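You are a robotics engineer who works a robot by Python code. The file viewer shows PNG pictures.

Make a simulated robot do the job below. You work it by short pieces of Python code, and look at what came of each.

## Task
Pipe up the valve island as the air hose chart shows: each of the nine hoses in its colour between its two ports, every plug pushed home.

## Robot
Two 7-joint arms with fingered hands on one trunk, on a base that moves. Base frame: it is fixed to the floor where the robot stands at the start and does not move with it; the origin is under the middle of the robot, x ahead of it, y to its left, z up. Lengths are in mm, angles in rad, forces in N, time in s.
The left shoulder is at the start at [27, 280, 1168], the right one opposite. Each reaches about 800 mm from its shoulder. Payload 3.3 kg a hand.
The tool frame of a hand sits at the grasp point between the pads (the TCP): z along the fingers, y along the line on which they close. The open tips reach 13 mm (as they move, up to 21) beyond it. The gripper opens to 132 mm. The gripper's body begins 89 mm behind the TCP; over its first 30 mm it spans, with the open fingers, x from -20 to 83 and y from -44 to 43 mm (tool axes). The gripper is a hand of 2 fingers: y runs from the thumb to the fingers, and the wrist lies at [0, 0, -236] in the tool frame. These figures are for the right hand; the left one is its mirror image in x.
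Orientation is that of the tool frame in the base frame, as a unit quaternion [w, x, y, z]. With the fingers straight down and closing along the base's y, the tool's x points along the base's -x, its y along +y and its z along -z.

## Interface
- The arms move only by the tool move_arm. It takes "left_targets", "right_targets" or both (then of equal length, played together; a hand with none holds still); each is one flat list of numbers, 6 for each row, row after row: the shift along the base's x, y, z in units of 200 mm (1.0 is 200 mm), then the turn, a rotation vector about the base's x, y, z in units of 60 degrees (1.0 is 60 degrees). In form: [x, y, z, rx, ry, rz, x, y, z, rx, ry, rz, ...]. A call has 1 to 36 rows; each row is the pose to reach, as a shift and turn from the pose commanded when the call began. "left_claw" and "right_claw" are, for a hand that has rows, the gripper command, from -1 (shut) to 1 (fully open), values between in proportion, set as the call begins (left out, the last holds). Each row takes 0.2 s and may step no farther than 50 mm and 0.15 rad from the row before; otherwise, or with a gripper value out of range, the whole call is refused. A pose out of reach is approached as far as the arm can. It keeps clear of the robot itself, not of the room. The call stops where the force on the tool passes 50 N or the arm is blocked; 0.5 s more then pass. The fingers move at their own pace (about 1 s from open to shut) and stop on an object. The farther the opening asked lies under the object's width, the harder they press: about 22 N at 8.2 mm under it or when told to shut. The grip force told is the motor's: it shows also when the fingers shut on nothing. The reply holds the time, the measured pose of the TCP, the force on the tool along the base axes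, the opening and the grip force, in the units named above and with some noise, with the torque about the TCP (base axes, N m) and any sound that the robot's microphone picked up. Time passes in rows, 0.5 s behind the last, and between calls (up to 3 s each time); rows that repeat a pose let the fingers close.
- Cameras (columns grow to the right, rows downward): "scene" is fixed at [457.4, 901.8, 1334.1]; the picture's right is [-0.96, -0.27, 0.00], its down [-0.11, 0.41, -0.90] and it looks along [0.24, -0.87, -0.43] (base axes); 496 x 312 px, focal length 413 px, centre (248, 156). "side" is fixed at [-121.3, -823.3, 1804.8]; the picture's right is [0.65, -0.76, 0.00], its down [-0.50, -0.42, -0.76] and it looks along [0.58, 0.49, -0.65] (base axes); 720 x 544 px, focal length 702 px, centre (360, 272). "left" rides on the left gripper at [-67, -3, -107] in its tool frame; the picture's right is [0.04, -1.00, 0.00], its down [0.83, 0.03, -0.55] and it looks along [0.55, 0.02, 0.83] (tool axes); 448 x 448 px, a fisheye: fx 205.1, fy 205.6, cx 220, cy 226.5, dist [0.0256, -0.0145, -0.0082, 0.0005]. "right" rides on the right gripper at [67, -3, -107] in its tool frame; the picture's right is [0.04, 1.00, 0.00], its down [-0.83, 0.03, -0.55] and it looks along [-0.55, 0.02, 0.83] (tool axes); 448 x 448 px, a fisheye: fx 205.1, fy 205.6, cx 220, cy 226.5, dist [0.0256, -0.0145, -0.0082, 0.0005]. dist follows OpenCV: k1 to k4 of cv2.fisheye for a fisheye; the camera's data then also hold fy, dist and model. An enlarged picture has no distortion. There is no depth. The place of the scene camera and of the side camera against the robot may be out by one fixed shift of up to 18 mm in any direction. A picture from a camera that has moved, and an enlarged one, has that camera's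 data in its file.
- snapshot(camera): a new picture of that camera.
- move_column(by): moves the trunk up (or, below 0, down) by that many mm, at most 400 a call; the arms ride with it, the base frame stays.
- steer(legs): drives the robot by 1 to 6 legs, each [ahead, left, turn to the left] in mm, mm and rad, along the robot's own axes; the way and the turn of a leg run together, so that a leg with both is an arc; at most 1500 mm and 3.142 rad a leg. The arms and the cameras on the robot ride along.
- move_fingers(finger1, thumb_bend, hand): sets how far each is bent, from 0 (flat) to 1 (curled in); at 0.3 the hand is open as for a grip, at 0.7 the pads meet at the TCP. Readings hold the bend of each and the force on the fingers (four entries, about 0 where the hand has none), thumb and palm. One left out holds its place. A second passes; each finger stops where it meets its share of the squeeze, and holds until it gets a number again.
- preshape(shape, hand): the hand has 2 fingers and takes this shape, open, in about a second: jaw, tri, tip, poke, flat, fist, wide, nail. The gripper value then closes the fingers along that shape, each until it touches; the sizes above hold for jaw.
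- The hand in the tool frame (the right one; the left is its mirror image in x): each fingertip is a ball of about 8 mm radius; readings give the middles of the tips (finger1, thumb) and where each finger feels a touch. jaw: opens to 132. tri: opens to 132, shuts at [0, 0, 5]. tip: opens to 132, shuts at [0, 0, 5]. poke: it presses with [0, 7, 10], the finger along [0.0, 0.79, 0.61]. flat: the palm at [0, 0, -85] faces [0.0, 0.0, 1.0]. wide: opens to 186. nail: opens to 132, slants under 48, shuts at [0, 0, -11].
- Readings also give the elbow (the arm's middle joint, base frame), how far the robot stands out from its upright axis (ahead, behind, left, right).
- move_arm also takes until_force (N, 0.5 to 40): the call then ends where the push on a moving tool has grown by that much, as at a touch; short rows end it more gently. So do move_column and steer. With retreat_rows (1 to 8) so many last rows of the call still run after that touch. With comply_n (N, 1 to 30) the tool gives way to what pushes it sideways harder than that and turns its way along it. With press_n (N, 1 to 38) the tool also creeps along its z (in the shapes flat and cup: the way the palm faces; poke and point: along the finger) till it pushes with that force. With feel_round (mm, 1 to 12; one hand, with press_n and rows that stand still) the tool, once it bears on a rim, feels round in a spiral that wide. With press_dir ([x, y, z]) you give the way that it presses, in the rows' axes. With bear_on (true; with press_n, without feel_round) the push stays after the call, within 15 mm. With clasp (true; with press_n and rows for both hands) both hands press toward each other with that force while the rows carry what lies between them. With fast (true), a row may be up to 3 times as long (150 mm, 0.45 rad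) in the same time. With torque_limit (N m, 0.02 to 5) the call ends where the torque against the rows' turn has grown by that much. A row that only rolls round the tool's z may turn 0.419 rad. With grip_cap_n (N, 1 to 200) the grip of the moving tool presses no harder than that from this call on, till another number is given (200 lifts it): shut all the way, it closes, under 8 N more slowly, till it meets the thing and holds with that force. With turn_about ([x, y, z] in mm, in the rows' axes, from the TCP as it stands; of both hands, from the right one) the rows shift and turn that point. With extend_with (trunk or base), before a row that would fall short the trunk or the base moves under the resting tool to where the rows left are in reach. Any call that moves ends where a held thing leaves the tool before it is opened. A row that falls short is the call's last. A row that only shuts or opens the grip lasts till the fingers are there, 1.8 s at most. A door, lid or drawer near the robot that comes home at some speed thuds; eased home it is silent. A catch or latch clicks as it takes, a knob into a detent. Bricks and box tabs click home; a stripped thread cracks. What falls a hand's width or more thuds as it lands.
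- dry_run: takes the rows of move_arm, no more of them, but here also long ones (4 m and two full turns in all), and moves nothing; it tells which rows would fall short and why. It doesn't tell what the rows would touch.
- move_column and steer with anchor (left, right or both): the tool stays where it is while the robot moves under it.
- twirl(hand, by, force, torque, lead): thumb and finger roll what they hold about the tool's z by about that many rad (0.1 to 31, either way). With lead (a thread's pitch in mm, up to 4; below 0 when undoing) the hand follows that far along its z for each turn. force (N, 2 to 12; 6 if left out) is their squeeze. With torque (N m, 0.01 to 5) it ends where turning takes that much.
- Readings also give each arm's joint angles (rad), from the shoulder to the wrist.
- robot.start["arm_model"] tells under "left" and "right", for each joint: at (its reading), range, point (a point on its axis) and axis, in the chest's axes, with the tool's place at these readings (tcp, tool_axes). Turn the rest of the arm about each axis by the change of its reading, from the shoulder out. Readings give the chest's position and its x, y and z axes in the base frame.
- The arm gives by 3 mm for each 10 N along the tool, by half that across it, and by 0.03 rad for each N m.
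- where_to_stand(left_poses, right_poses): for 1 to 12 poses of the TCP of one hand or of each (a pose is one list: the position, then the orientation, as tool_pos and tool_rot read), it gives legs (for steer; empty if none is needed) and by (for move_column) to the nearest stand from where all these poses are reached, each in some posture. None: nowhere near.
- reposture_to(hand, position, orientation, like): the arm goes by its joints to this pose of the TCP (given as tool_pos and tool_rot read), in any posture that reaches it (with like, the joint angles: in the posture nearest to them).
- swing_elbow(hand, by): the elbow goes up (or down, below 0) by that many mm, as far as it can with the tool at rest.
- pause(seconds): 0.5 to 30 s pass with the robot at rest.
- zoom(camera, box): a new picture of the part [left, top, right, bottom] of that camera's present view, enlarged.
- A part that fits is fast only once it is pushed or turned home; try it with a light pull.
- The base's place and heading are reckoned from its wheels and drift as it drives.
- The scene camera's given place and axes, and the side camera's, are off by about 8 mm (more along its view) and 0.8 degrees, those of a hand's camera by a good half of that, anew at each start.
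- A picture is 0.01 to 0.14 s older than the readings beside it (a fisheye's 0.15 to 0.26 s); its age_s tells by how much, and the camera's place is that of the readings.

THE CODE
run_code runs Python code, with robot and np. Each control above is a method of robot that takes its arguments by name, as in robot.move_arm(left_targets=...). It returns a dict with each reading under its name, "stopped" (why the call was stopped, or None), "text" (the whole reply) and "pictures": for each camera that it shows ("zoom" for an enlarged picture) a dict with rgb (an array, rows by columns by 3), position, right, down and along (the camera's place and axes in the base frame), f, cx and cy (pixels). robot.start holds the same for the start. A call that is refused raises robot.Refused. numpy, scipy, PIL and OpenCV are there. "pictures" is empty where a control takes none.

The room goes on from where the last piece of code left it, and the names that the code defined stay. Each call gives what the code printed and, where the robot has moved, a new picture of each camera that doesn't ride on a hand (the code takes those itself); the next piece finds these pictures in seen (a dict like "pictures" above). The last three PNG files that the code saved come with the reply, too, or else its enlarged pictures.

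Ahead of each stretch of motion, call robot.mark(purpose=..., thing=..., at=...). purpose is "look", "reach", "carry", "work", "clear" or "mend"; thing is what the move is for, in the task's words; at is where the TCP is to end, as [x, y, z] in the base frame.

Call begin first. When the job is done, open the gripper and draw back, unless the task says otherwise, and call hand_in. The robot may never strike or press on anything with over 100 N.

Request:
begin()

```text
The code runs in /workdir/runs/start0.
time: 0.0
left_tool_pos: [390.4, 121.2, 1089.5]
left_tool_rot: [-0.001, -0.001, 1.0, 0.0]
left_contact_force: [-0.6, 0.3, 0.1]
left_torque: [-0.01, 0.03, 0.01]
left_grip_width: 131.8
left_gripper_force: 0.0
left_shape: jaw
left_bend: [0.3, 0.3]
left_finger forces: [0.1, 0.1, 0.0, 0.1, 0.1, 0.1]
left_fingertips: [[-0.2, 74.5, 5.2], [0.5, -74.7, 4.5]]
left_joint angles: [2.512, 0.063, -2.11, 1.494, -1.203, 0.932, -1.789]
left_elbow: [216.6, 273.5, 1391.5]
right_tool_pos: [359.4, -195.8, 1088.4]
right_tool_rot: [0.0, -0.001, 1.0, 0.0]
right_contact_force: [0.8, -0.2, -0.3]
right_torque: [0.0, 0.02, -0.02]
right_grip_width: 132.1
right_gripper_force: 0.0
right_shape: jaw
right_bend: [0.3, 0.3]
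right_finger forces: [0.0, 0.0, 0.0, 0.0, 0.1, 0.0]
right_fingertips: [[0.0, 73.9, 4.8], [-0.2, -74.4, 5.1]]
right_joint angles: [2.454, 0.375, -1.894, 1.756, -1.461, 0.768, 1.293]
right_elbow: [220.9, -363.8, 1374.5]
trunk travel left (down, up): [-450.0, 311.0]
robot x, y, heading: [-0.7, 1.8, 0.0]
stands out: [482.0, 280.0, 346.0, 426.0]
chest position: [10.0, 0.0, 1167.4]
chest axes: [[0.9993, 0.0, -0.0369], [0.0, 1.0, 0.0005], [0.0369, -0.0005, 0.9993]]
at 0 s; pictures: scene, side
```

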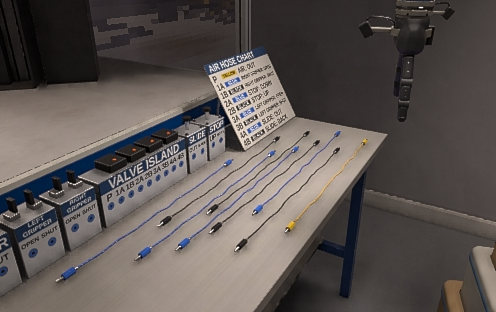

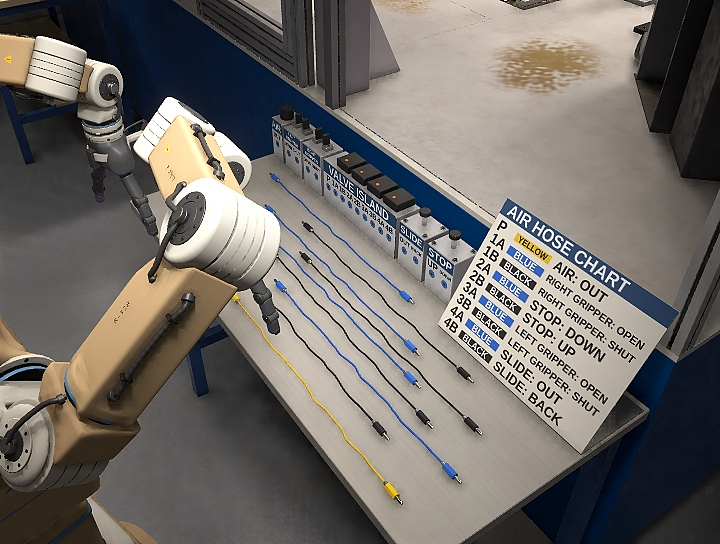

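```python
from PIL import Image
import os
print(robot.start.keys())
print({k:(v if k!='rgb' else v.shape) for k,v in robot.start['pictures']['side'].items()})
def save(p,name):
    Image.fromarray(np.asarray(p['rgb']).astype(np.uint8)).save(name)
r=robot.zoom(camera='side',box=[430,190,690,460]); print(r['text']); 
p=r['pictures']['zoom']; print({k:(v if k!='rgb' else v.shape) for k,v in p.items()}); save(p,'z1.png')
r=robot.zoom(camera='side',box=[260,90,480,310]); save(r['pictures']['zoom'],'z2.png')
r=robot.zoom(camera='scene',box=[0,110,240,300]); save(r['pictures']['zoom'],'z3.png')
print(robot.start['arm_model'])
```

```text
dict_keys(['stopped', 'text', 'time', 'left_tool_pos', 'left_tool_rot', 'left_contact_force', 'left_torque', 'left_grip_width', 'left_gripper_force', 'left_shape', 'left_bend', 'left_finger forces', 'left_fingertips', 'left_joint angles', 'left_elbow', 'right_tool_pos', 'right_tool_rot', 'right_contact_force', 'right_torque', 'right_grip_width', 'right_gripper_force', 'right_shape', 'right_bend', 'right_finger forces', 'right_fingertips', 'right_joint angles', 'right_elbow', 'trunk travel left (down, up)', 'robot x, y, heading', 'stands out', 'chest position', 'chest axes', 'pictures', 'arm_model'])
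{'position': array([-121.3, -823.3, 1804.8]), 'right': array([ 0.6457, -0.7636,  0.    ]), 'down': array([-0.496 , -0.4194, -0.7603]), 'along': array([ 0.5806,  0.491 , -0.6495]), 'f': 702.3, 'cx': 360.0, 'cy': 272.0, 'age_s': 0.114, 'rgb': (544, 720, 3)}
2.01 times; it has an f, cx and cy of its own
{'position': array([-121.3, -823.3, 1804.8]), 'right': array([ 0.6457, -0.7636,  0.    ]), 'down': array([-0.496 , -0.4194, -0.7603]), 'along': array([ 0.5806,  0.491 , -0.6495]), 'f': 1415.0, 'cx': -5.3, 'cy': 165.2, 'age_s': 0.114, 'rgb': (544, 720, 3)}
{'left': {'at': [2.51118, 0.06301, -2.11063, 1.494, -1.20323, 0.9327, -1.78861], 'range': [[-1.15192, 2.96706], [-0.40143, 2.56563], [-2.56563, 2.56563], [0.03491, 2.51327], [-1.46608, 1.46608], [-2.00713, 2.00713], [-3.00197, 3.00197]], 'point': [[15.7, 214.7, 0.7], [15.7, 280.8, 0.7], [66.9, 286.3, 71.3], [198.9, 275.0, 228.8], [311.8, 110.6, 213.6], [368.9, 122.9, 173.7], [371.1, 122.9, 118.7]], 'axis': [[0.0, -1.0, 0.0005], [-0.8099, 0.0003, 0.5866], [-0.5854, -0.0634, -0.8082], [0.6757, 0.5127, -0.5297], [-0.5493, -0.129, -0.8256], [-0.216, 0.9764, -0.0088], [-0.0395, 0.0003, 0.9992]], 'slides': [False, False, False, False, False, False, False], 'tcp': [378.3, 122.8, -62.5], 'tool_axes': [[-0.9992, 0.0, -0.0395], [0.0001, 1.0, -0.0003], [0.0395, -0.0003, -0.9992]]}, 'right': {'at': [2.45376, 0.37455, -1.89368, 1.75563, -1.46049, 0.7676, 1.29294], 'range': [[-1.15192, 2.96706], [-0.40143, 2.56563], [-2.56563, 2.56563], [0.03491, 2.51327], [-1.46608, 1.46608], [-2.00713, 2.00713], [-3.00197, 3.00197]], 'point': [[15.7, -213.6, 1.0], [15.7, -279.6, 1.0], [67.1, -311.6, 64.0], [200.2, -361.1, 213.0], [288.1, -181.6, 220.4], [337.4, -195.1, 171.4], [339.6, -195.1, 116.4]], 'axis': [[0.0, -1.0, 0.0005], [0.7749, -0.0003, -0.632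], [0.5882, -0.3655, 0.7214], [-0.6615, 0.2957, 0.6892], [0.6637, -0.1972, 0.7216], [0.2744, 0.9616, 0.0104], [0.04, -0.0006, -0.9992]], 'slides': [False, False, False, False, False, False, False], 'tcp': [346.8, -195.2, -64.8], 'tool_axes': [[-0.9992, 0.0002, -0.04], [0.0003, 1.0, -0.0006], [0.04, -0.0006, -0.9992]]}}
at 0 s; pictures: z1.png, z2.png, z3.png
```

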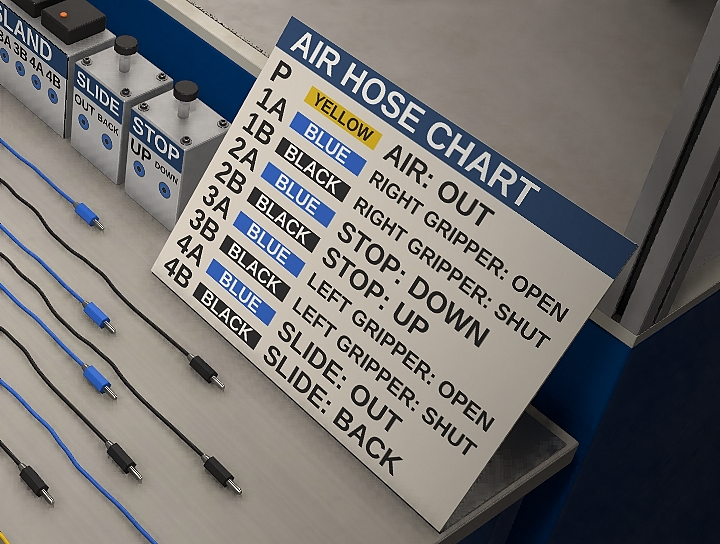

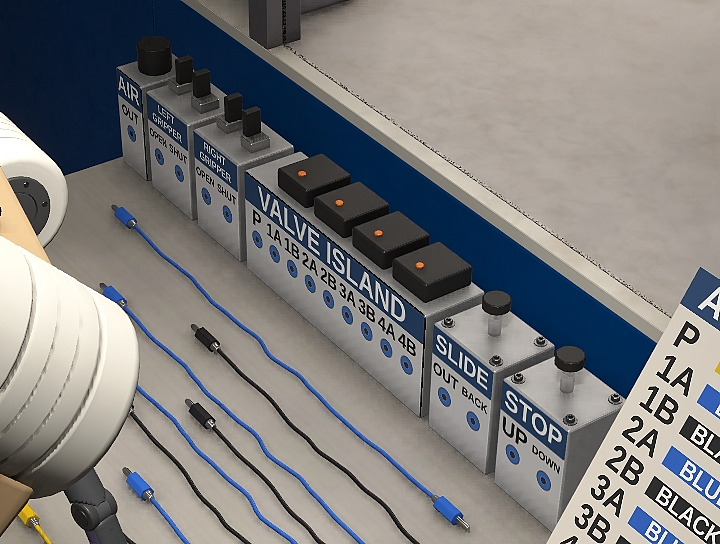

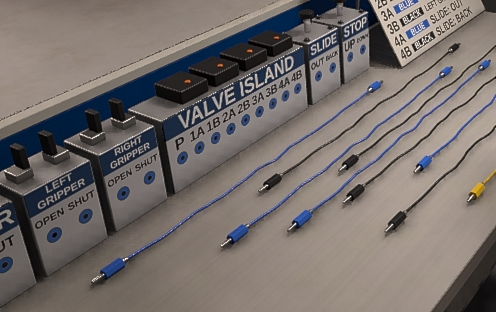

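```python
pl=robot.snapshot(camera='left')['pictures']['left']; pr=robot.snapshot(camera='right')['pictures']['right']
print({k:(v if k!='rgb' else v.shape) for k,v in pl.items()})
print({k:(v if k!='rgb' else v.shape) for k,v in pr.items()})
def savebig(p,name,s=2):
    im=Image.fromarray(np.asarray(p['rgb']).astype(np.uint8)); im.resize((im.width*s,im.height*s),Image.LANCZOS).save(name)
savebig(pl,'l.png'); savebig(pr,'r.png')
S0=robot.start['pictures']
```

```text
{'position': array([ 456.1,  119.7, 1196.1]), 'right': array([-4.110e-02, -9.992e-01, -3.000e-04]), 'down': array([-0.8329,  0.0342,  0.5524]), 'along': array([-0.552 ,  0.0229, -0.8336]), 'f': 205.1, 'cx': 220.0, 'cy': 226.5, 'fy': 205.6, 'dist': array([ 0.0256, -0.0145, -0.0082,  0.0005]), 'model': 'fisheye', 'age_s': 0.192, 'rgb': (448, 448, 3)}
{'position': array([ 292.5, -199.7, 1195.1]), 'right': array([-4.140e-02,  9.992e-01,  4.000e-04]), 'down': array([0.8324, 0.0342, 0.5532]), 'along': array([ 0.5527,  0.0233, -0.8331]), 'f': 205.1, 'cx': 220.0, 'cy': 226.5, 'fy': 205.6, 'dist': array([ 0.0256, -0.0145, -0.0082,  0.0005]), 'model': 'fisheye', 'age_s': 0.237, 'rgb': (448, 448, 3)}
at 0 s; pictures: l.png, r.png
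```

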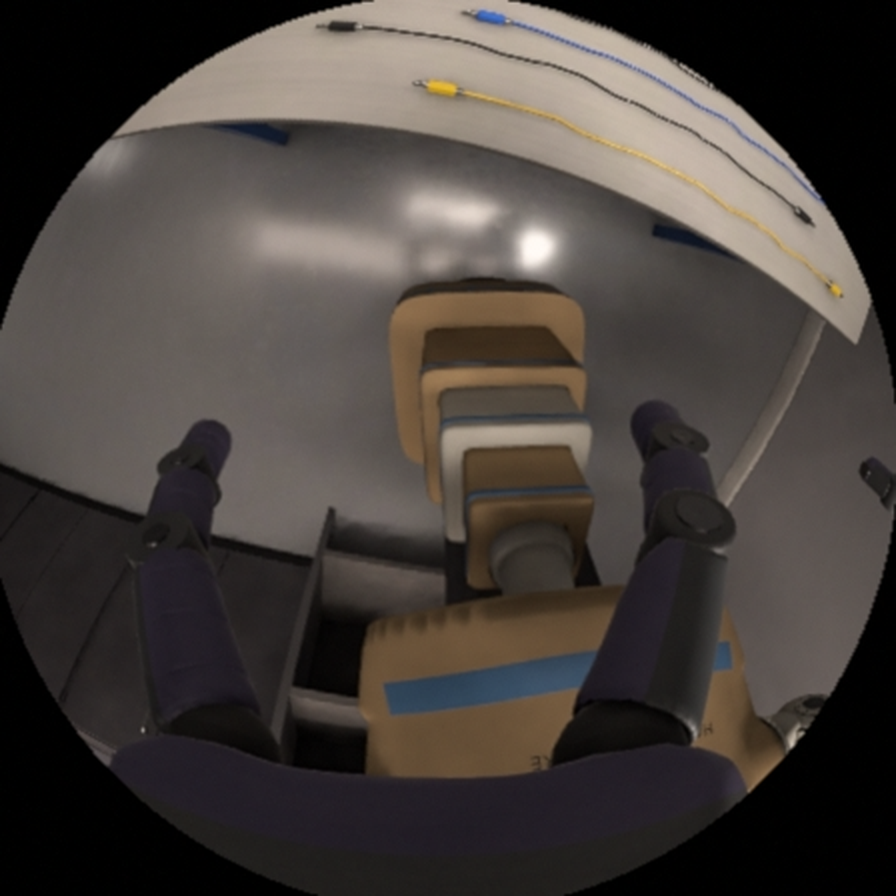

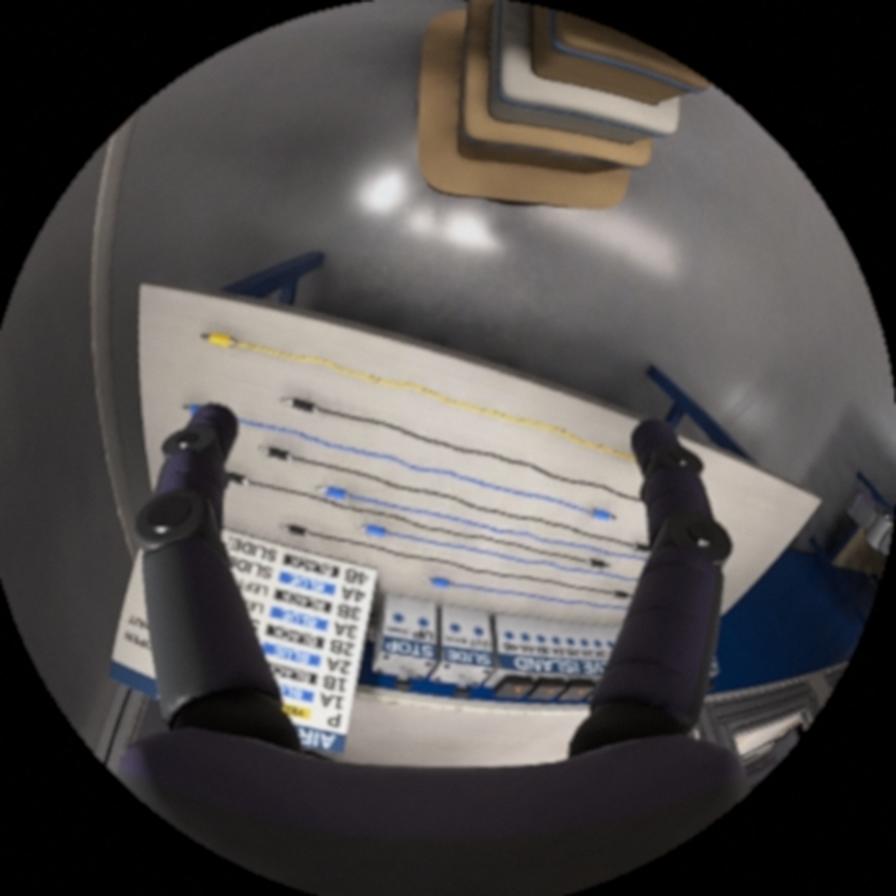

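```python
import cv2, pickle
from scipy.spatial.transform import Rotation as Rot
from scipy.optimize import least_squares
def ray(p,u,v):
    if p.get('model')=='fisheye':
        K=np.array([[p['f'],0,p['cx']],[0,p['fy'],p['cy']],[0,0,1.]])
        xd=(u-p['cx'])/p['f']; yd=(v-p['cy'])/p['fy']; td=np.hypot(xd,yd); k=p['dist']; t=td
        for i in range(30):
            fv=t*(1+k[0]*t**2+k[1]*t**4+k[2]*t**6+k[3]*t**8)-td
            t-=fv/(1+3*k[0]*t**2+5*k[1]*t**4+7*k[2]*t**6+9*k[3]*t**8)
        s=np.sin(t)/max(td,1e-9); d=np.array([xd*s,yd*s,np.cos(t)])
    else:
        d=np.array([(u-p['cx'])/p['f'],(v-p['cy'])/p.get('fy',p['f']),1.])
    d=d[0]*np.array(p['right'])+d[1]*np.array(p['down'])+d[2]*np.array(p['along'])
    return np.array(p['position'],float), d/np.linalg.norm(d)
def proj(p,X):
    X=np.asarray(X,float); d=X-np.array(p['position'])
    x=d@np.array(p['right']); y=d@np.array(p['down']); z=d@np.array(p['along'])
    if p.get('model')=='fisheye':
        r=np.hypot(x,y); t=np.arctan2(r,z); k=p['dist']
        td=t*(1+k[0]*t**2+k[1]*t**4+k[2]*t**6+k[3]*t**8)
        return np.stack([p['cx']+p['f']*td*x/np.maximum(r,1e-9),p['cy']+p['fy']*td*y/np.maximum(r,1e-9)],-1)
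    return np.stack([p['cx']+p['f']*x/z,p['cy']+p.get('fy',p['f'])*y/z],-1)
def tri(rays):
    A=np.zeros((3,3)); b=np.zeros(3)
    for o,d in rays:
        M=np.eye(3)-np.outer(d,d); A+=M; b+=M@o
    X=np.linalg.solve(A,b)
    return X,[np.linalg.norm(np.cross(X-o,d)) for o,d in rays]
def onz(p,u,v,z):
    o,d=ray(p,u,v); return o+d*(z-o[2])/d[2]
def zoom(cam,box): return robot.zoom(camera=cam,box=[float(b) for b in box])['pictures']['zoom']
Z={}
Z['sideA']=zoom('side',[265,95,385,215]); Z['sideB']=zoom('side',[350,190,470,310]); 
Z['sceneA']=zoom('scene',[0,175,110,290])
for k in Z: save(Z[k],k+'.png'); print(k,{a:b for a,b in Z[k].items() if a in('f','cx','cy')})
```

```text
sideA {'f': 3183.7, 'cx': 518.7, 'cy': 802.4}
sideB {'f': 3183.7, 'cx': 133.3, 'cy': 371.7}
sceneA {'f': 1120.0, 'cx': 672.8, 'cy': -51.5}
at 0 s; pictures: sideA.png, sideB.png, sceneA.png
```

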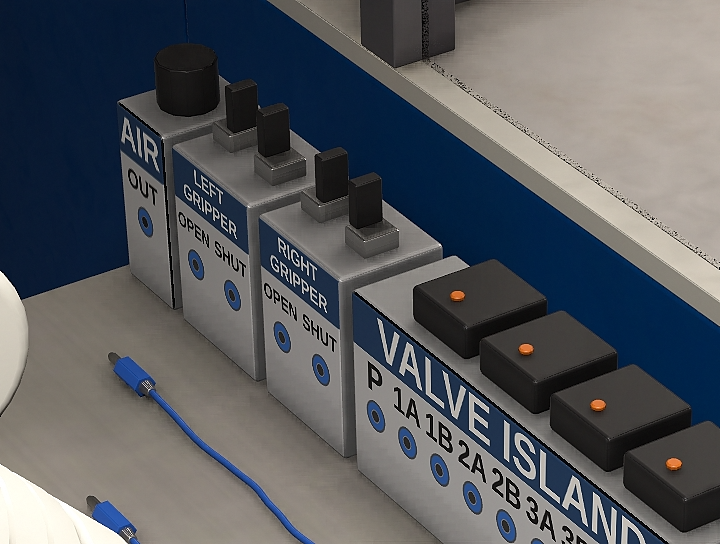

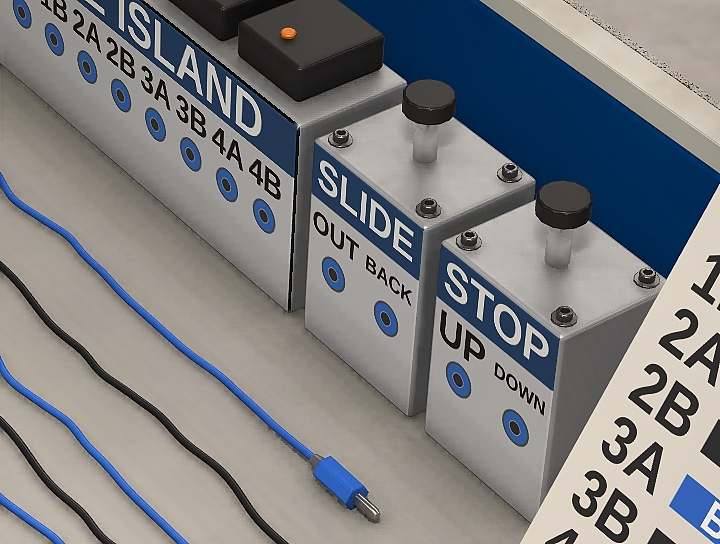

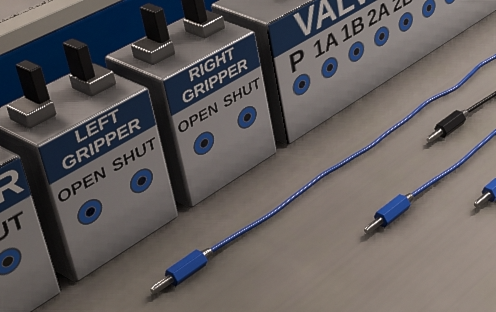

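```python
Z['sceneB']=zoom('scene',[95,135,235,223]); Z['sceneC']=zoom('scene',[125,195,305,265]); Z['sceneD']=zoom('scene',[215,120,385,180])
for k in ['sceneB','sceneC','sceneD']: savebig(Z[k],k+'.png'); print(k,{a:b for a,b in Z[k].items() if a in('f','cx','cy')})
```

```text
sceneB {'f': 1462.6, 'cx': 542.1, 'cy': 74.5}
sceneC {'f': 1137.6, 'cx': 338.9, 'cy': -47.9}
sceneD {'f': 1204.5, 'cx': 96.3, 'cy': 173.5}
at 0 s; pictures: sceneB.png, sceneC.png, sceneD.png
```

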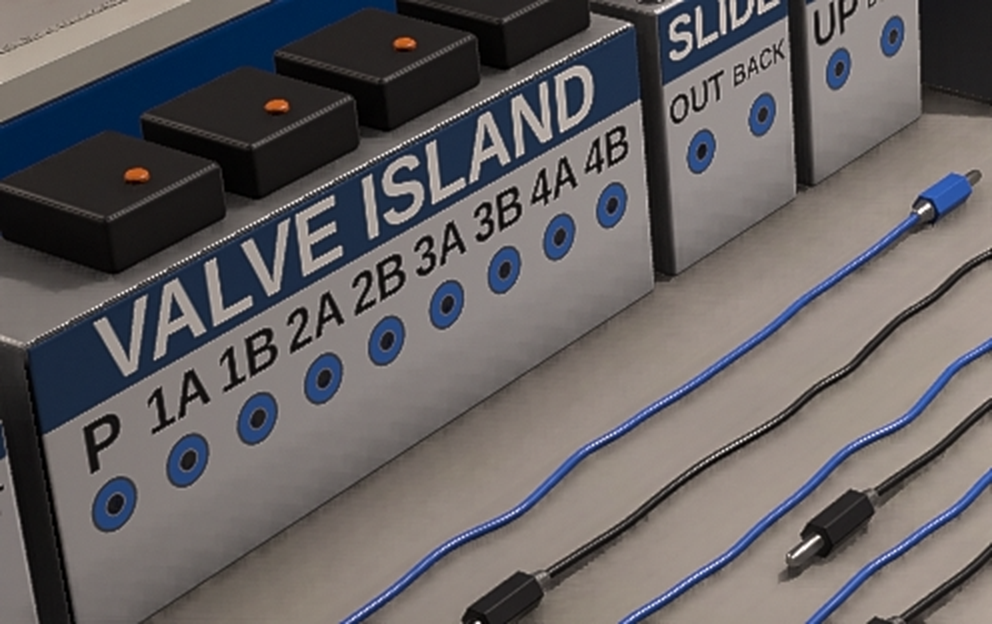

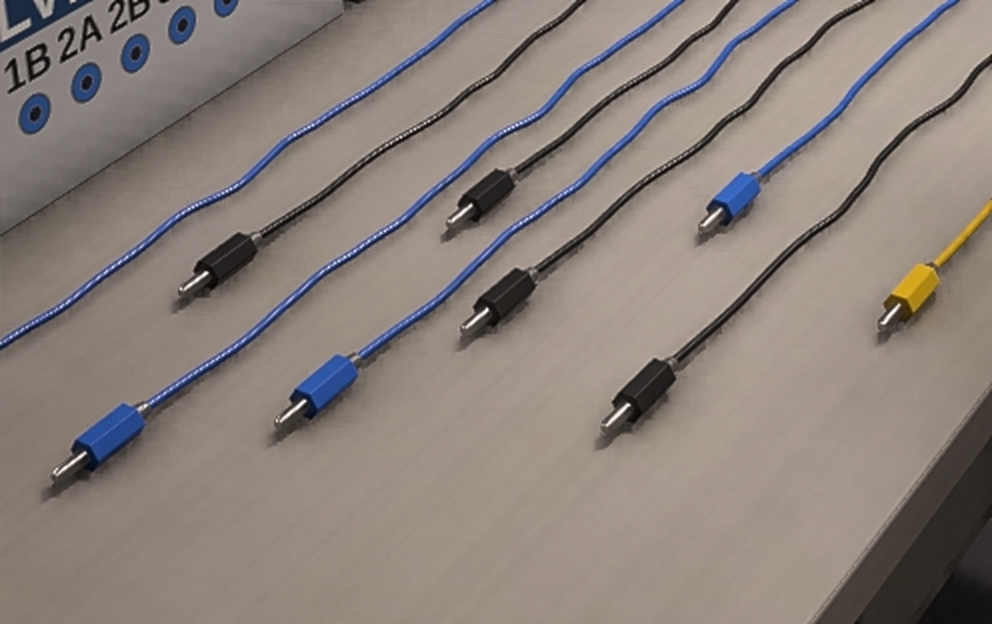

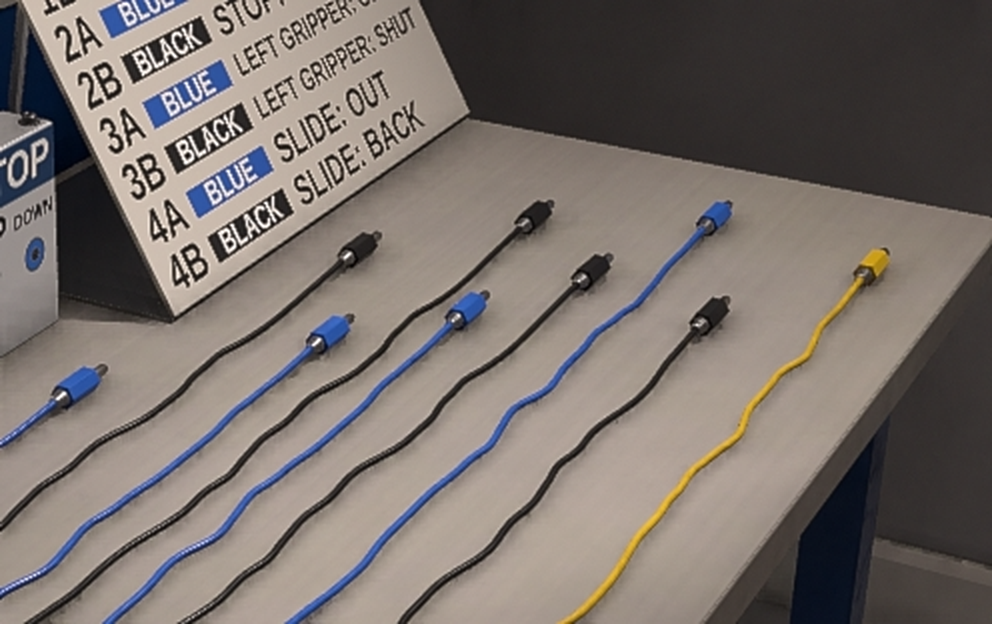

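```python
Z['sideC']=zoom('side',[360,330,500,520]); Z['sideD']=zoom('side',[215,165,345,320]); Z['sideE']=zoom('side',[380,275,440,320])
for k in ['sideC','sideD','sideE']: save(Z[k],k+'.png'); print(k,{a:b for a,b in Z[k].items() if a in('f','cx','cy')})
```

```text
sideC {'f': 2010.7, 'cx': 159.6, 'cy': -166.1}
sideD {'f': 2464.8, 'cx': 640.8, 'cy': 375.5}
sideE {'f': 8427.4, 'cx': -240.0, 'cy': -34.0}
at 0 s; pictures: sideC.png, sideD.png, sideE.png
```

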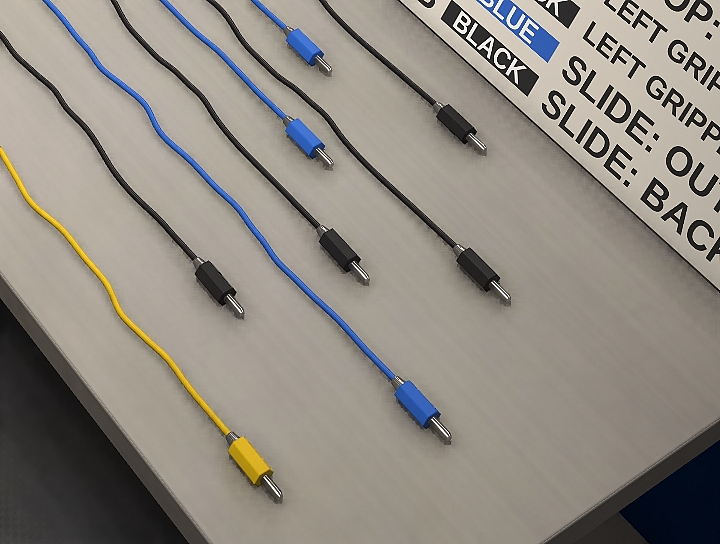

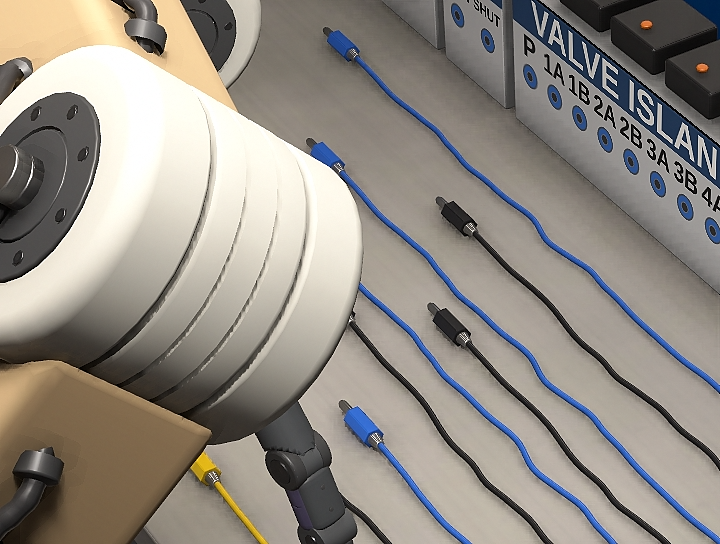

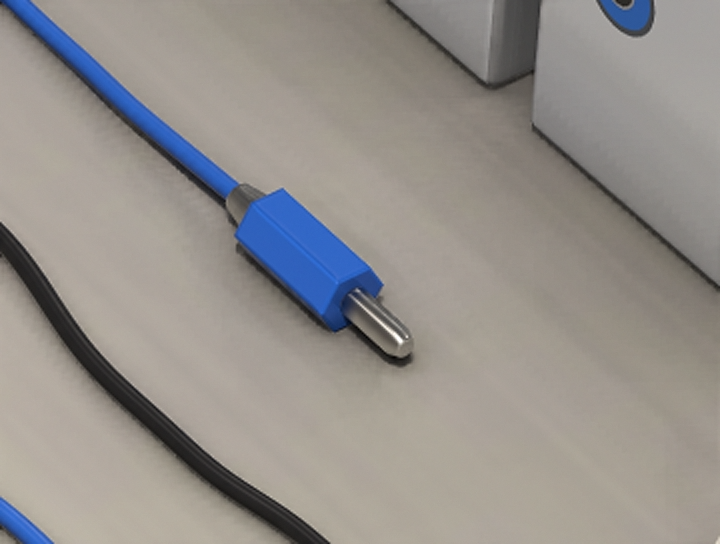

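```python
np.set_printoptions(precision=1,suppress=True,linewidth=150)
def h(u,v): return ((u+.5)/2-.5,(v+.5)/2-.5)
names=['AIR','LGo','LGs','RGo','RGs','P','1A','1B','2A','2B','3A','3B','4A','4B','SLo','SLb','STu','STd']
side_p=dict(zip(names,[('sideA',p) for p in [(146,221),(196,265),(232,295),(283,337),(320,369),(376,416),(407,442),(439,470)]]+[('sideB',p) for p in [(87,66),(120,95),(155,123),(190,153),(226,184),(263,215),(333,274),(386,319),(458,380),(515,428)]]))
scene_p=dict(zip(names,[('sceneA',p) for p in [(7,262),(90,212),(141,180),(203,143),(247,117)]]+[('sceneB',h(*p)) for p in [(114,504),(187,460),(257,418),(322,378),(386,340),(446,304),(504,270),(559,237),(611,205),(701,151),(762,114),(838,68),(892,36)]]))
P0={}
for n in names:
    X,e=tri([ray(Z[side_p[n][0]],*side_p[n][1]),ray(Z[scene_p[n][0]],*scene_p[n][1])]); P0[n]=X; print(n,X,np.array(e))
sideG={'1L':('sideA',(132,374)),'2L':('sideD',(457,217)),'4L':('sideD',(449,325)),'7L':('sideD',(361,424)),'1R':('sideE',(310,260)),'2R':('sideC',(456,124)),'3R':('sideC',(304,46)),'4R':('sideC',(478,269)),'5R':('sideC',(304,138)),'6R':('sideC',(339,250)),'7R':('sideC',(416,404)),'8R':('sideC',(214,283)),'9R':('sideC',(249,460))}
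sceneG={'1L':('sceneA',(186,267))}
for k,p in zip(range(2,10),[(226,260),(108,436),(486,194),(324,383),(505,295),(735,196),(647,387),(912,288)]): sceneG[f'{k}L']=('sceneC',h(*p))
for k,p in zip(range(1,10),[(78,385),(358,249),(330,331),(535,215),(468,309),(592,271),(715,217),(710,314),(874,265)]): sceneG[f'{k}R']=('sceneD',h(*p))
G0={}
for n in sideG:
    X,e=tri([ray(Z[sideG[n][0]],*sideG[n][1]),ray(Z[sceneG[n][0]],*sceneG[n][1])]); G0[n]=X; print(n,X,np.array(e))
A=np.array([P0[n] for n in names]); d=A[0]-A[-1]; print(np.degrees(np.arctan2(-d[0],d[1])), np.linalg.norm(np.diff(A,axis=0),axis=1))
```

```text
AIR [1040.5  452.9  818.4] [7.4 7.4]
LGo [1024.5  394.   818. ] [7.8 7.8]
LGs [1013.8  353.5  818.5] [8.1 8.1]
RGo [1000.4  299.5  817.7] [7.9 7.9]
RGs [988.6 259.3 818.2] [7.8 7.8]
P [974.3 203.1 817.7] [7.9 7.9]
1A [966.  172.4 817.8] [7.8 7.8]
1B [957.6 141.3 817.6] [8. 8.]
2A [949.9 110.5 817.7] [7.9 7.9]
2B [941.2  79.5 817.6] [8. 8.]
3A [933.2  48.6 817.7] [7.7 7.7]
3B [924.8  17.8 817.6] [7.6 7.6]
4A [916.4 -13.2 817.4] [7.8 7.8]
4B [908.3 -44.1 817.5] [7.8 7.8]
SLo [ 893.4 -100.5  817.3] [7.8 7.8]
SLb [ 882.5 -141.7  817.1] [7.9 7.9]
STu [ 868.  -195.6  817.2] [8. 8.]
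STd [ 857.2 -236.3  817. ] [7.9 7.9]
1L [959.4 386.1 776.4] [8. 8.]
2L [856.9 166.4 775.4] [8. 8.]
4L [766.8  87.6 775.8] [8.2 8.2]
7L [658.2  60.1 776.9] [8. 8.]
1R [ 811.7 -170.9  774.9] [7.9 7.9]
2R [ 708.8 -390.6  774.5] [7.9 7.9]
3R [ 698.6 -269.3  776.4] [8. 8.]
4R [ 615.3 -469.7  775.9] [7.6 7.6]
5R [ 631.1 -320.5  775.8] [7.8 7.8]
6R [ 571.  -394.   775.5] [7.7 7.7]
7R [ 508.7 -496.6  776. ] [7.7 7.7]
8R [ 499.7 -350.1  776.1] [8.1 8.1]
9R [ 413.9 -445.1  777.2] [7.1 7.1]
-14.895493872604348 [61.  41.9 55.7 41.9 58.  31.8 32.2 31.8 32.1 31.9 32.  32.1 31.9 58.4 42.5 55.8 42.2]
at 0 s; pictures: none, as the robot has not moved
```

```python
th=np.radians(-14.9); n0=np.array([np.cos(th),np.sin(th),0]); u0=np.array([-np.sin(th),np.cos(th),0])
for n in names: print(n, round(P0[n]@n0,1), round(P0[n]@u0,1), end=' | ')
print()
# plug dims from sideE, using side camera only
p=Z['sideE']; X=G0['1R']; D=(X-p['position'])@p['along']; print('mm/px',D/p['f'])
o,d=ray(p,310,260); zc=(o+d*((X-o)@d))[2]
for nm,(uu,vv),dz in [('front ctr',(352,300),0),('tip',(408,350),0),('cone end',(232,195),0),('top rear a',(253,204),6),('top rear b',(283,189),6),('top front a',(339,283),6),('top front b',(371,268),6),('side rear',(236,236),0),('side front',(324,316),0),('far front',(383,286),0)]:
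    Y=onz(p,uu,vv,zc+dz); print(nm, round(Y@n0,1), round(Y@u0,1))
a=zoom('scene',[350,0,460,130]); savebig(a,'a.png')
b=zoom('side',[50,90,200,250]); save(b,'b.png')
c=zoom('scene',[250,130,496,312]); savebig(c,'c.png')
for px in [(387,134),(290,120),(252,311)]:
    Y=onz(S0['scene'],*px,769); print(px,round(Y@n0),round(Y@u0))
for px in [(648,410),(404,543),(205,312),(445,325),(582,453)]:
    Y=onz(S0['side'],*px,769); print(px,round(Y@n0),round(Y@u0))
```

```text
AIR 889.1 705.2 | LGo 888.7 644.2 | LGs 888.8 602.3 | RGo 889.7 546.7 | RGs 888.7 504.7 | P 889.3 446.8 | 1A 889.2 415.0 | 1B 889.1 382.8 | 2A 889.5 351.0 | 2B 889.1 318.9 | 3A 889.3 287.0 | 3B 889.1 254.9 | 4A 889.0 222.8 | 4B 889.1 190.9 | SLo 889.2 132.5 | SLb 889.3 90.0 | STu 889.1 34.2 | STd 889.1 -8.0 | 
mm/px 0.1816666131236522
front ctr 822.0 29.8
tip 822.1 13.6
cone end 821.4 64.7
top rear a 818.8 55.4
top rear b 825.8 55.5
top front a 818.6 29.7
top front b 825.8 29.6
side rear 815.2 55.4
side front 815.2 29.3
far front 828.9 29.5
(387, 134) 478 -462
(290, 120) 843 -417
(252, 311) 482 512
(648, 410) 1000 -458
(404, 543) 471 -407
(205, 312) 442 249
(445, 325) 836 -73
(582, 453) 828 -452
at 0 s; pictures: a.png, b.png, c.png
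```

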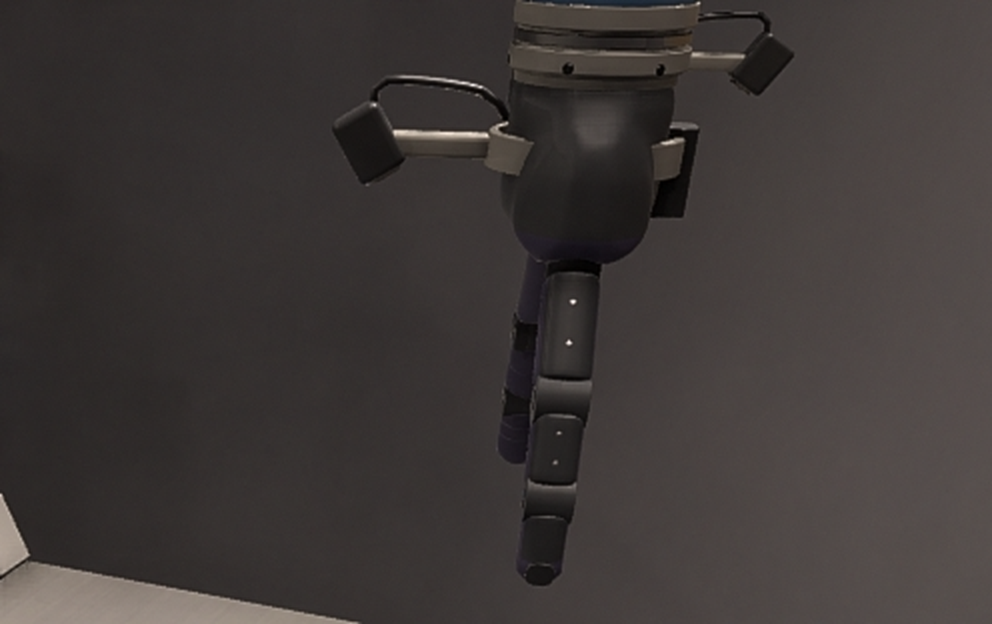

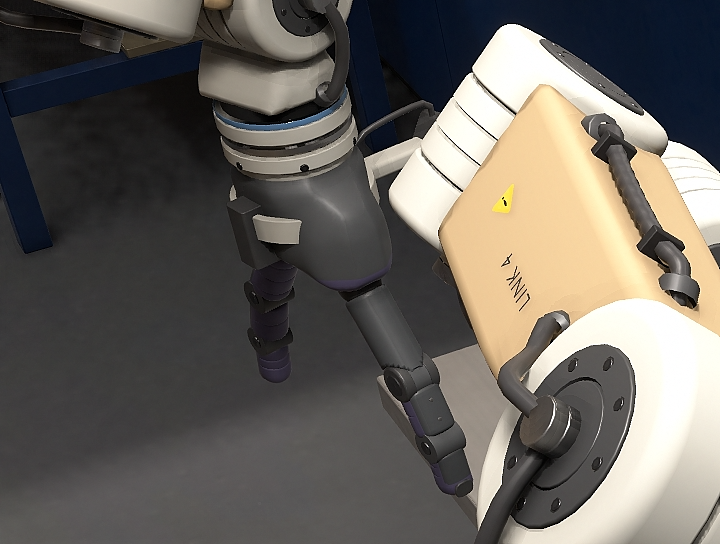

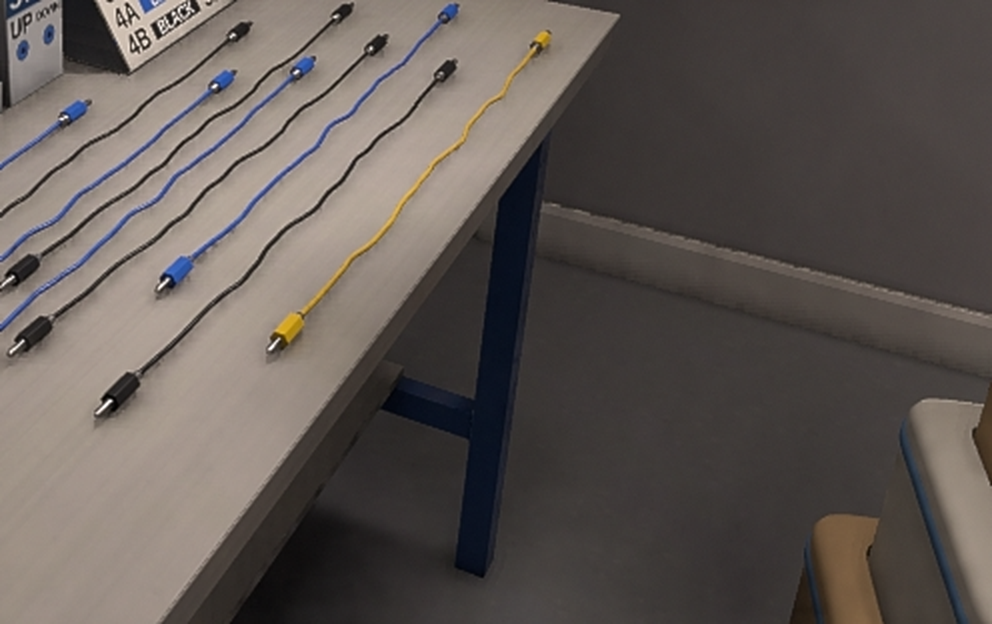

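```python
def nu(Y): return np.array([Y@n0,Y@u0,Y[2]])
print('leg foot',nu(onz(c,*h(485,575),0)), 'wall',nu(onz(c,*h(545,257),0)),nu(onz(c,*h(992,375),0)))
foot=onz(c,*h(485,575),0)
def onplane(p,u,v,N,dd):
    o,d=ray(p,u,v); return o+d*(dd-o@N)/(d@N)
print('stretcher',nu(onplane(c,*h(475,402),u0,foot@u0)),'shelf corner',nu(onplane(c,*h(402,368),u0,foot@u0)))
zs=onplane(c,*h(402,368),u0,foot@u0)[2]
print('shelf edge',nu(onz(c,*h(320,480),zs)),nu(onz(c,*h(245,590),zs)))
for z in (0,100,200,300): print('base front',z,onz(pr,255,102,z),onz(pr,212,85,z),onz(pr,313,97,z))
a=zoom('right',[190,0,370,130]); savebig(a,'a.png')
b=zoom('left',[180,120,320,310]); savebig(b,'b.png')
c2=zoom('side',[0,300,300,544]); save(c2,'c.png')
```

```text
leg foot [ 527.7 -418.3    0. ] wall [  678.6 -1215.3     0. ] [  -16.  -1225.4     0. ]
stretcher [ 567.5 -418.3  257.6] shelf corner [ 662.5 -418.3  272.6]
shelf edge [ 666.2 -177.4  272.6] [664.4  11.4 272.6]
base front 0 [260.2  -8.2   0. ] [ 178.2 -246.8    0. ] [174.4 330.1   0. ]
base front 100 [262.9 -24.3 100. ] [ 187.7 -242.9  100. ] [184.3 285.8 100. ]
base front 200 [265.6 -40.3 200. ] [ 197.3 -238.9  200. ] [194.2 241.4 200. ]
base front 300 [268.3 -56.3 300. ] [ 206.9 -235.   300. ] [204.  197.1 300. ]
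at 0 s; pictures: a.png, b.png, c.png
```

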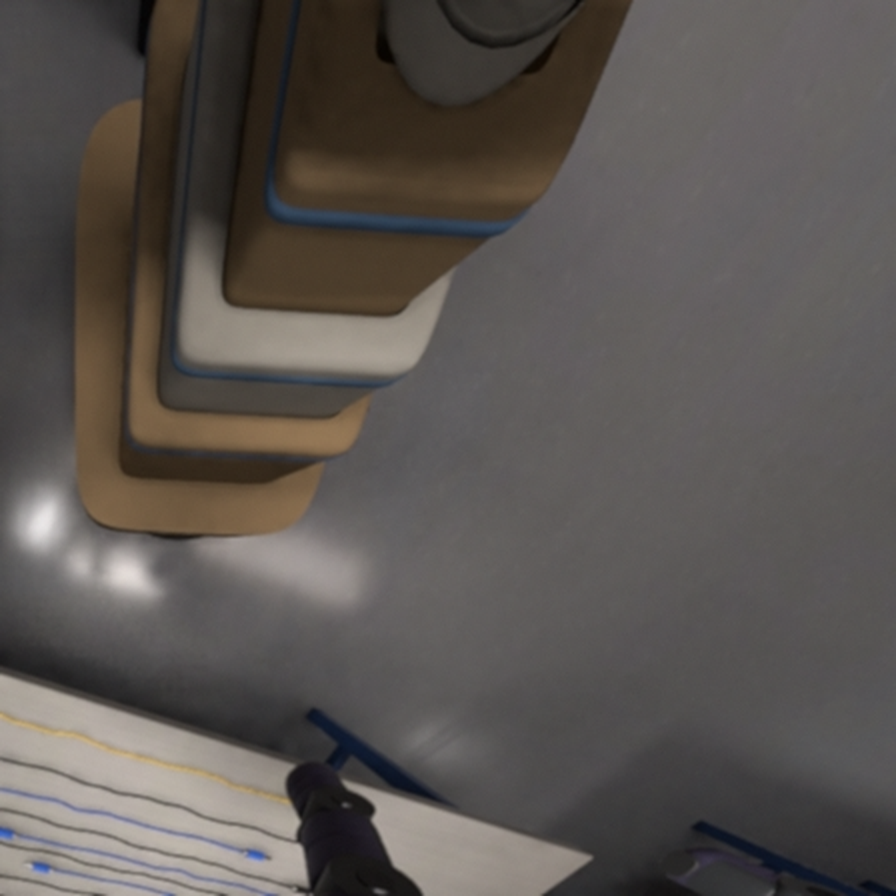

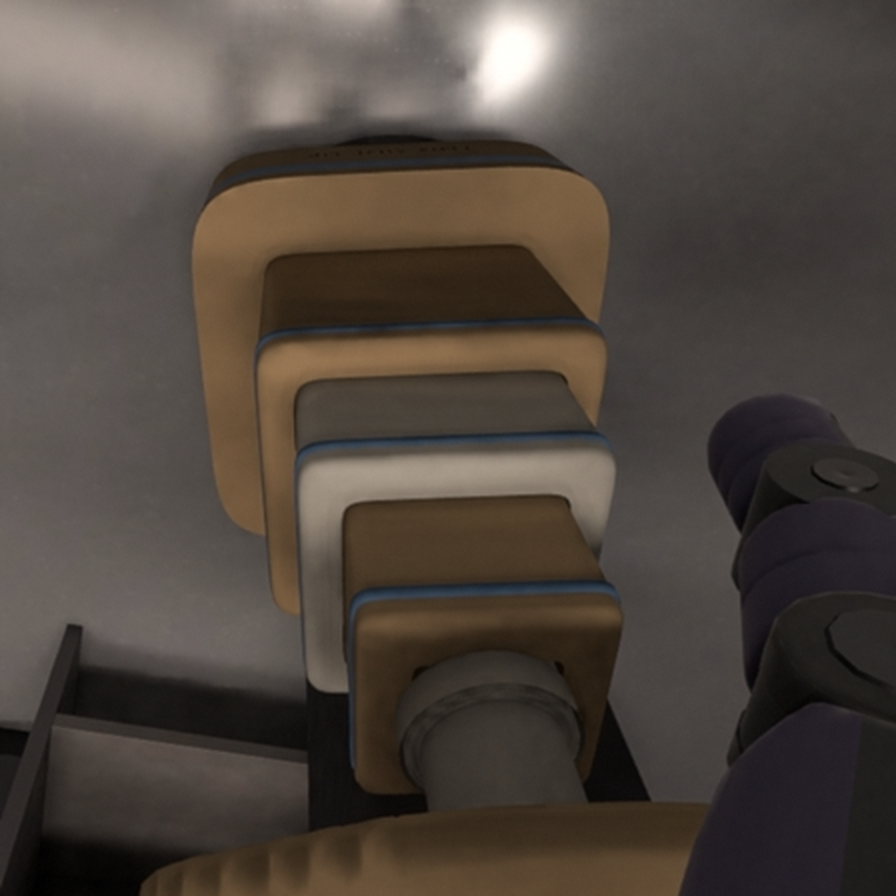

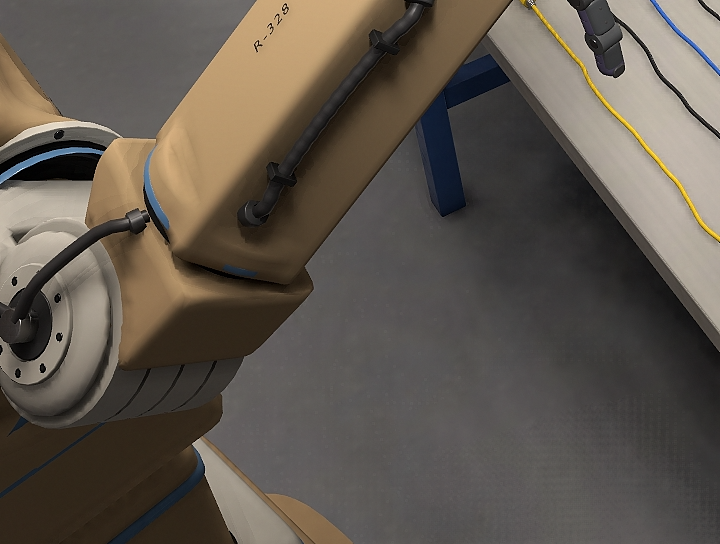

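```python
def xz(r1,r2):
    (o1,d1),(o2,d2)=r1,r2
    t=np.linalg.solve(np.array([[d1[0],-d2[0]],[d1[2],-d2[2]]]),(o2-o1)[[0,2]]); return o1+d1*t[0],o2+d2*t[1]
for pa,pb in [((390,226),(485,588)),((290,379),(455,441)),((235,458),(430,327)),((195,533),(400,172))]:
    print(xz(ray(a,*h(*pa)),ray(b,*h(*pb))))
print('left leg',nu(onz(c2,445,215,0)))
print('table left corner',nu(onz(pr,410,250,769)),'right',nu(onz(pr,70,142,769)))
AM=robot.start['arm_model']
def fk(side,q):
    m=AM[side]; T=np.eye(4); pts=[]
    for i in range(7):
        ax=np.array(m['axis'][i]); ax/=np.linalg.norm(ax); pt=np.array(m['point'][i])
        pts.append(T[:3,:3]@pt+T[:3,3])
        R=Rot.from_rotvec(ax*(q[i]-m['at'][i])).as_matrix(); Ti=np.eye(4); Ti[:3,:3]=R; Ti[:3,3]=pt-R@pt; T=T@Ti
    Rt=Rot.from_matrix(np.array(m['tool_axes']).T).as_matrix()
    return T[:3,:3]@np.array(m['tcp'])+T[:3,3], T[:3,:3]@Rt, pts
def q2R(q): return Rot.from_quat([q[1],q[2],q[3],q[0]]).as_matrix()
def R2q(R):
    x=Rot.from_matrix(R).as_quat(); return [float(x[3]),float(x[0]),float(x[1]),float(x[2])]
def Rz(a): return Rot.from_rotvec([0,0,a]).as_matrix()
def handR(side,pin,tilt,roll=0.):
    # pin: horizontal direction of the plug's pin; fingers lean toward the pin by tilt; camera on the hose side
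    a=np.asarray(pin,float); a=a/np.linalg.norm(a); dn=np.array([0,0,-1.]); dn=dn-a*(dn@a); dn/=np.linalg.norm(dn)
    z=dn*np.cos(tilt)+a*np.sin(tilt); f=a*np.cos(tilt)-dn*np.sin(tilt)
    x=-f if side=='right' else f
    R=np.stack([x,np.cross(z,x),z],1)
    return Rot.from_rotvec(a*roll).as_matrix()@R
def ik(side,p,R,q0,w=0.02):
    rg=np.array(AM[side]['range'])
    def f(q):
        pp,RR,_=fk(side,q); return np.r_[(pp-p),Rot.from_matrix(RR@R.T).as_rotvec()*300,(q-q0)*w*10]
    s=least_squares(f,np.clip(q0,rg[:,0]+.031,rg[:,1]-.031),bounds=(rg[:,0]+.03,rg[:,1]-.03))
    return s.x,np.linalg.norm(s.fun[:6])
np.set_printoptions(precision=2)
qR=np.array(AM['right']['at']); qL=np.array(AM['left']['at'])
print(handR('right',[1,0,0],0),handR('left',[1,0,0],0))
```

```text
(array([ 91.7,  -0.9, 749.6]), array([ 91.7,   4.3, 749.6]))
(array([128.8,   1. , 606.1]), array([128.8,   4.6, 606.1]))
(array([171.9,  -6. , 465.3]), array([171.9,   8. , 465.3]))
(array([253. ,   8.8, 189.6]), array([253. ,   9.3, 189.6]))
left leg [512.5 692.1  -0. ]
table left corner [486.1 725.7 769. ] right [ 478.8 -450.2  769. ]
[[-1.  0.  0.]
 [ 0.  1.  0.]
 [ 0.  0. -1.]] [[ 1.  0.  0.]
 [ 0. -1.  0.]
 [ 0.  0. -1.]]
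at 0 s; pictures: none, as the robot has not moved
```

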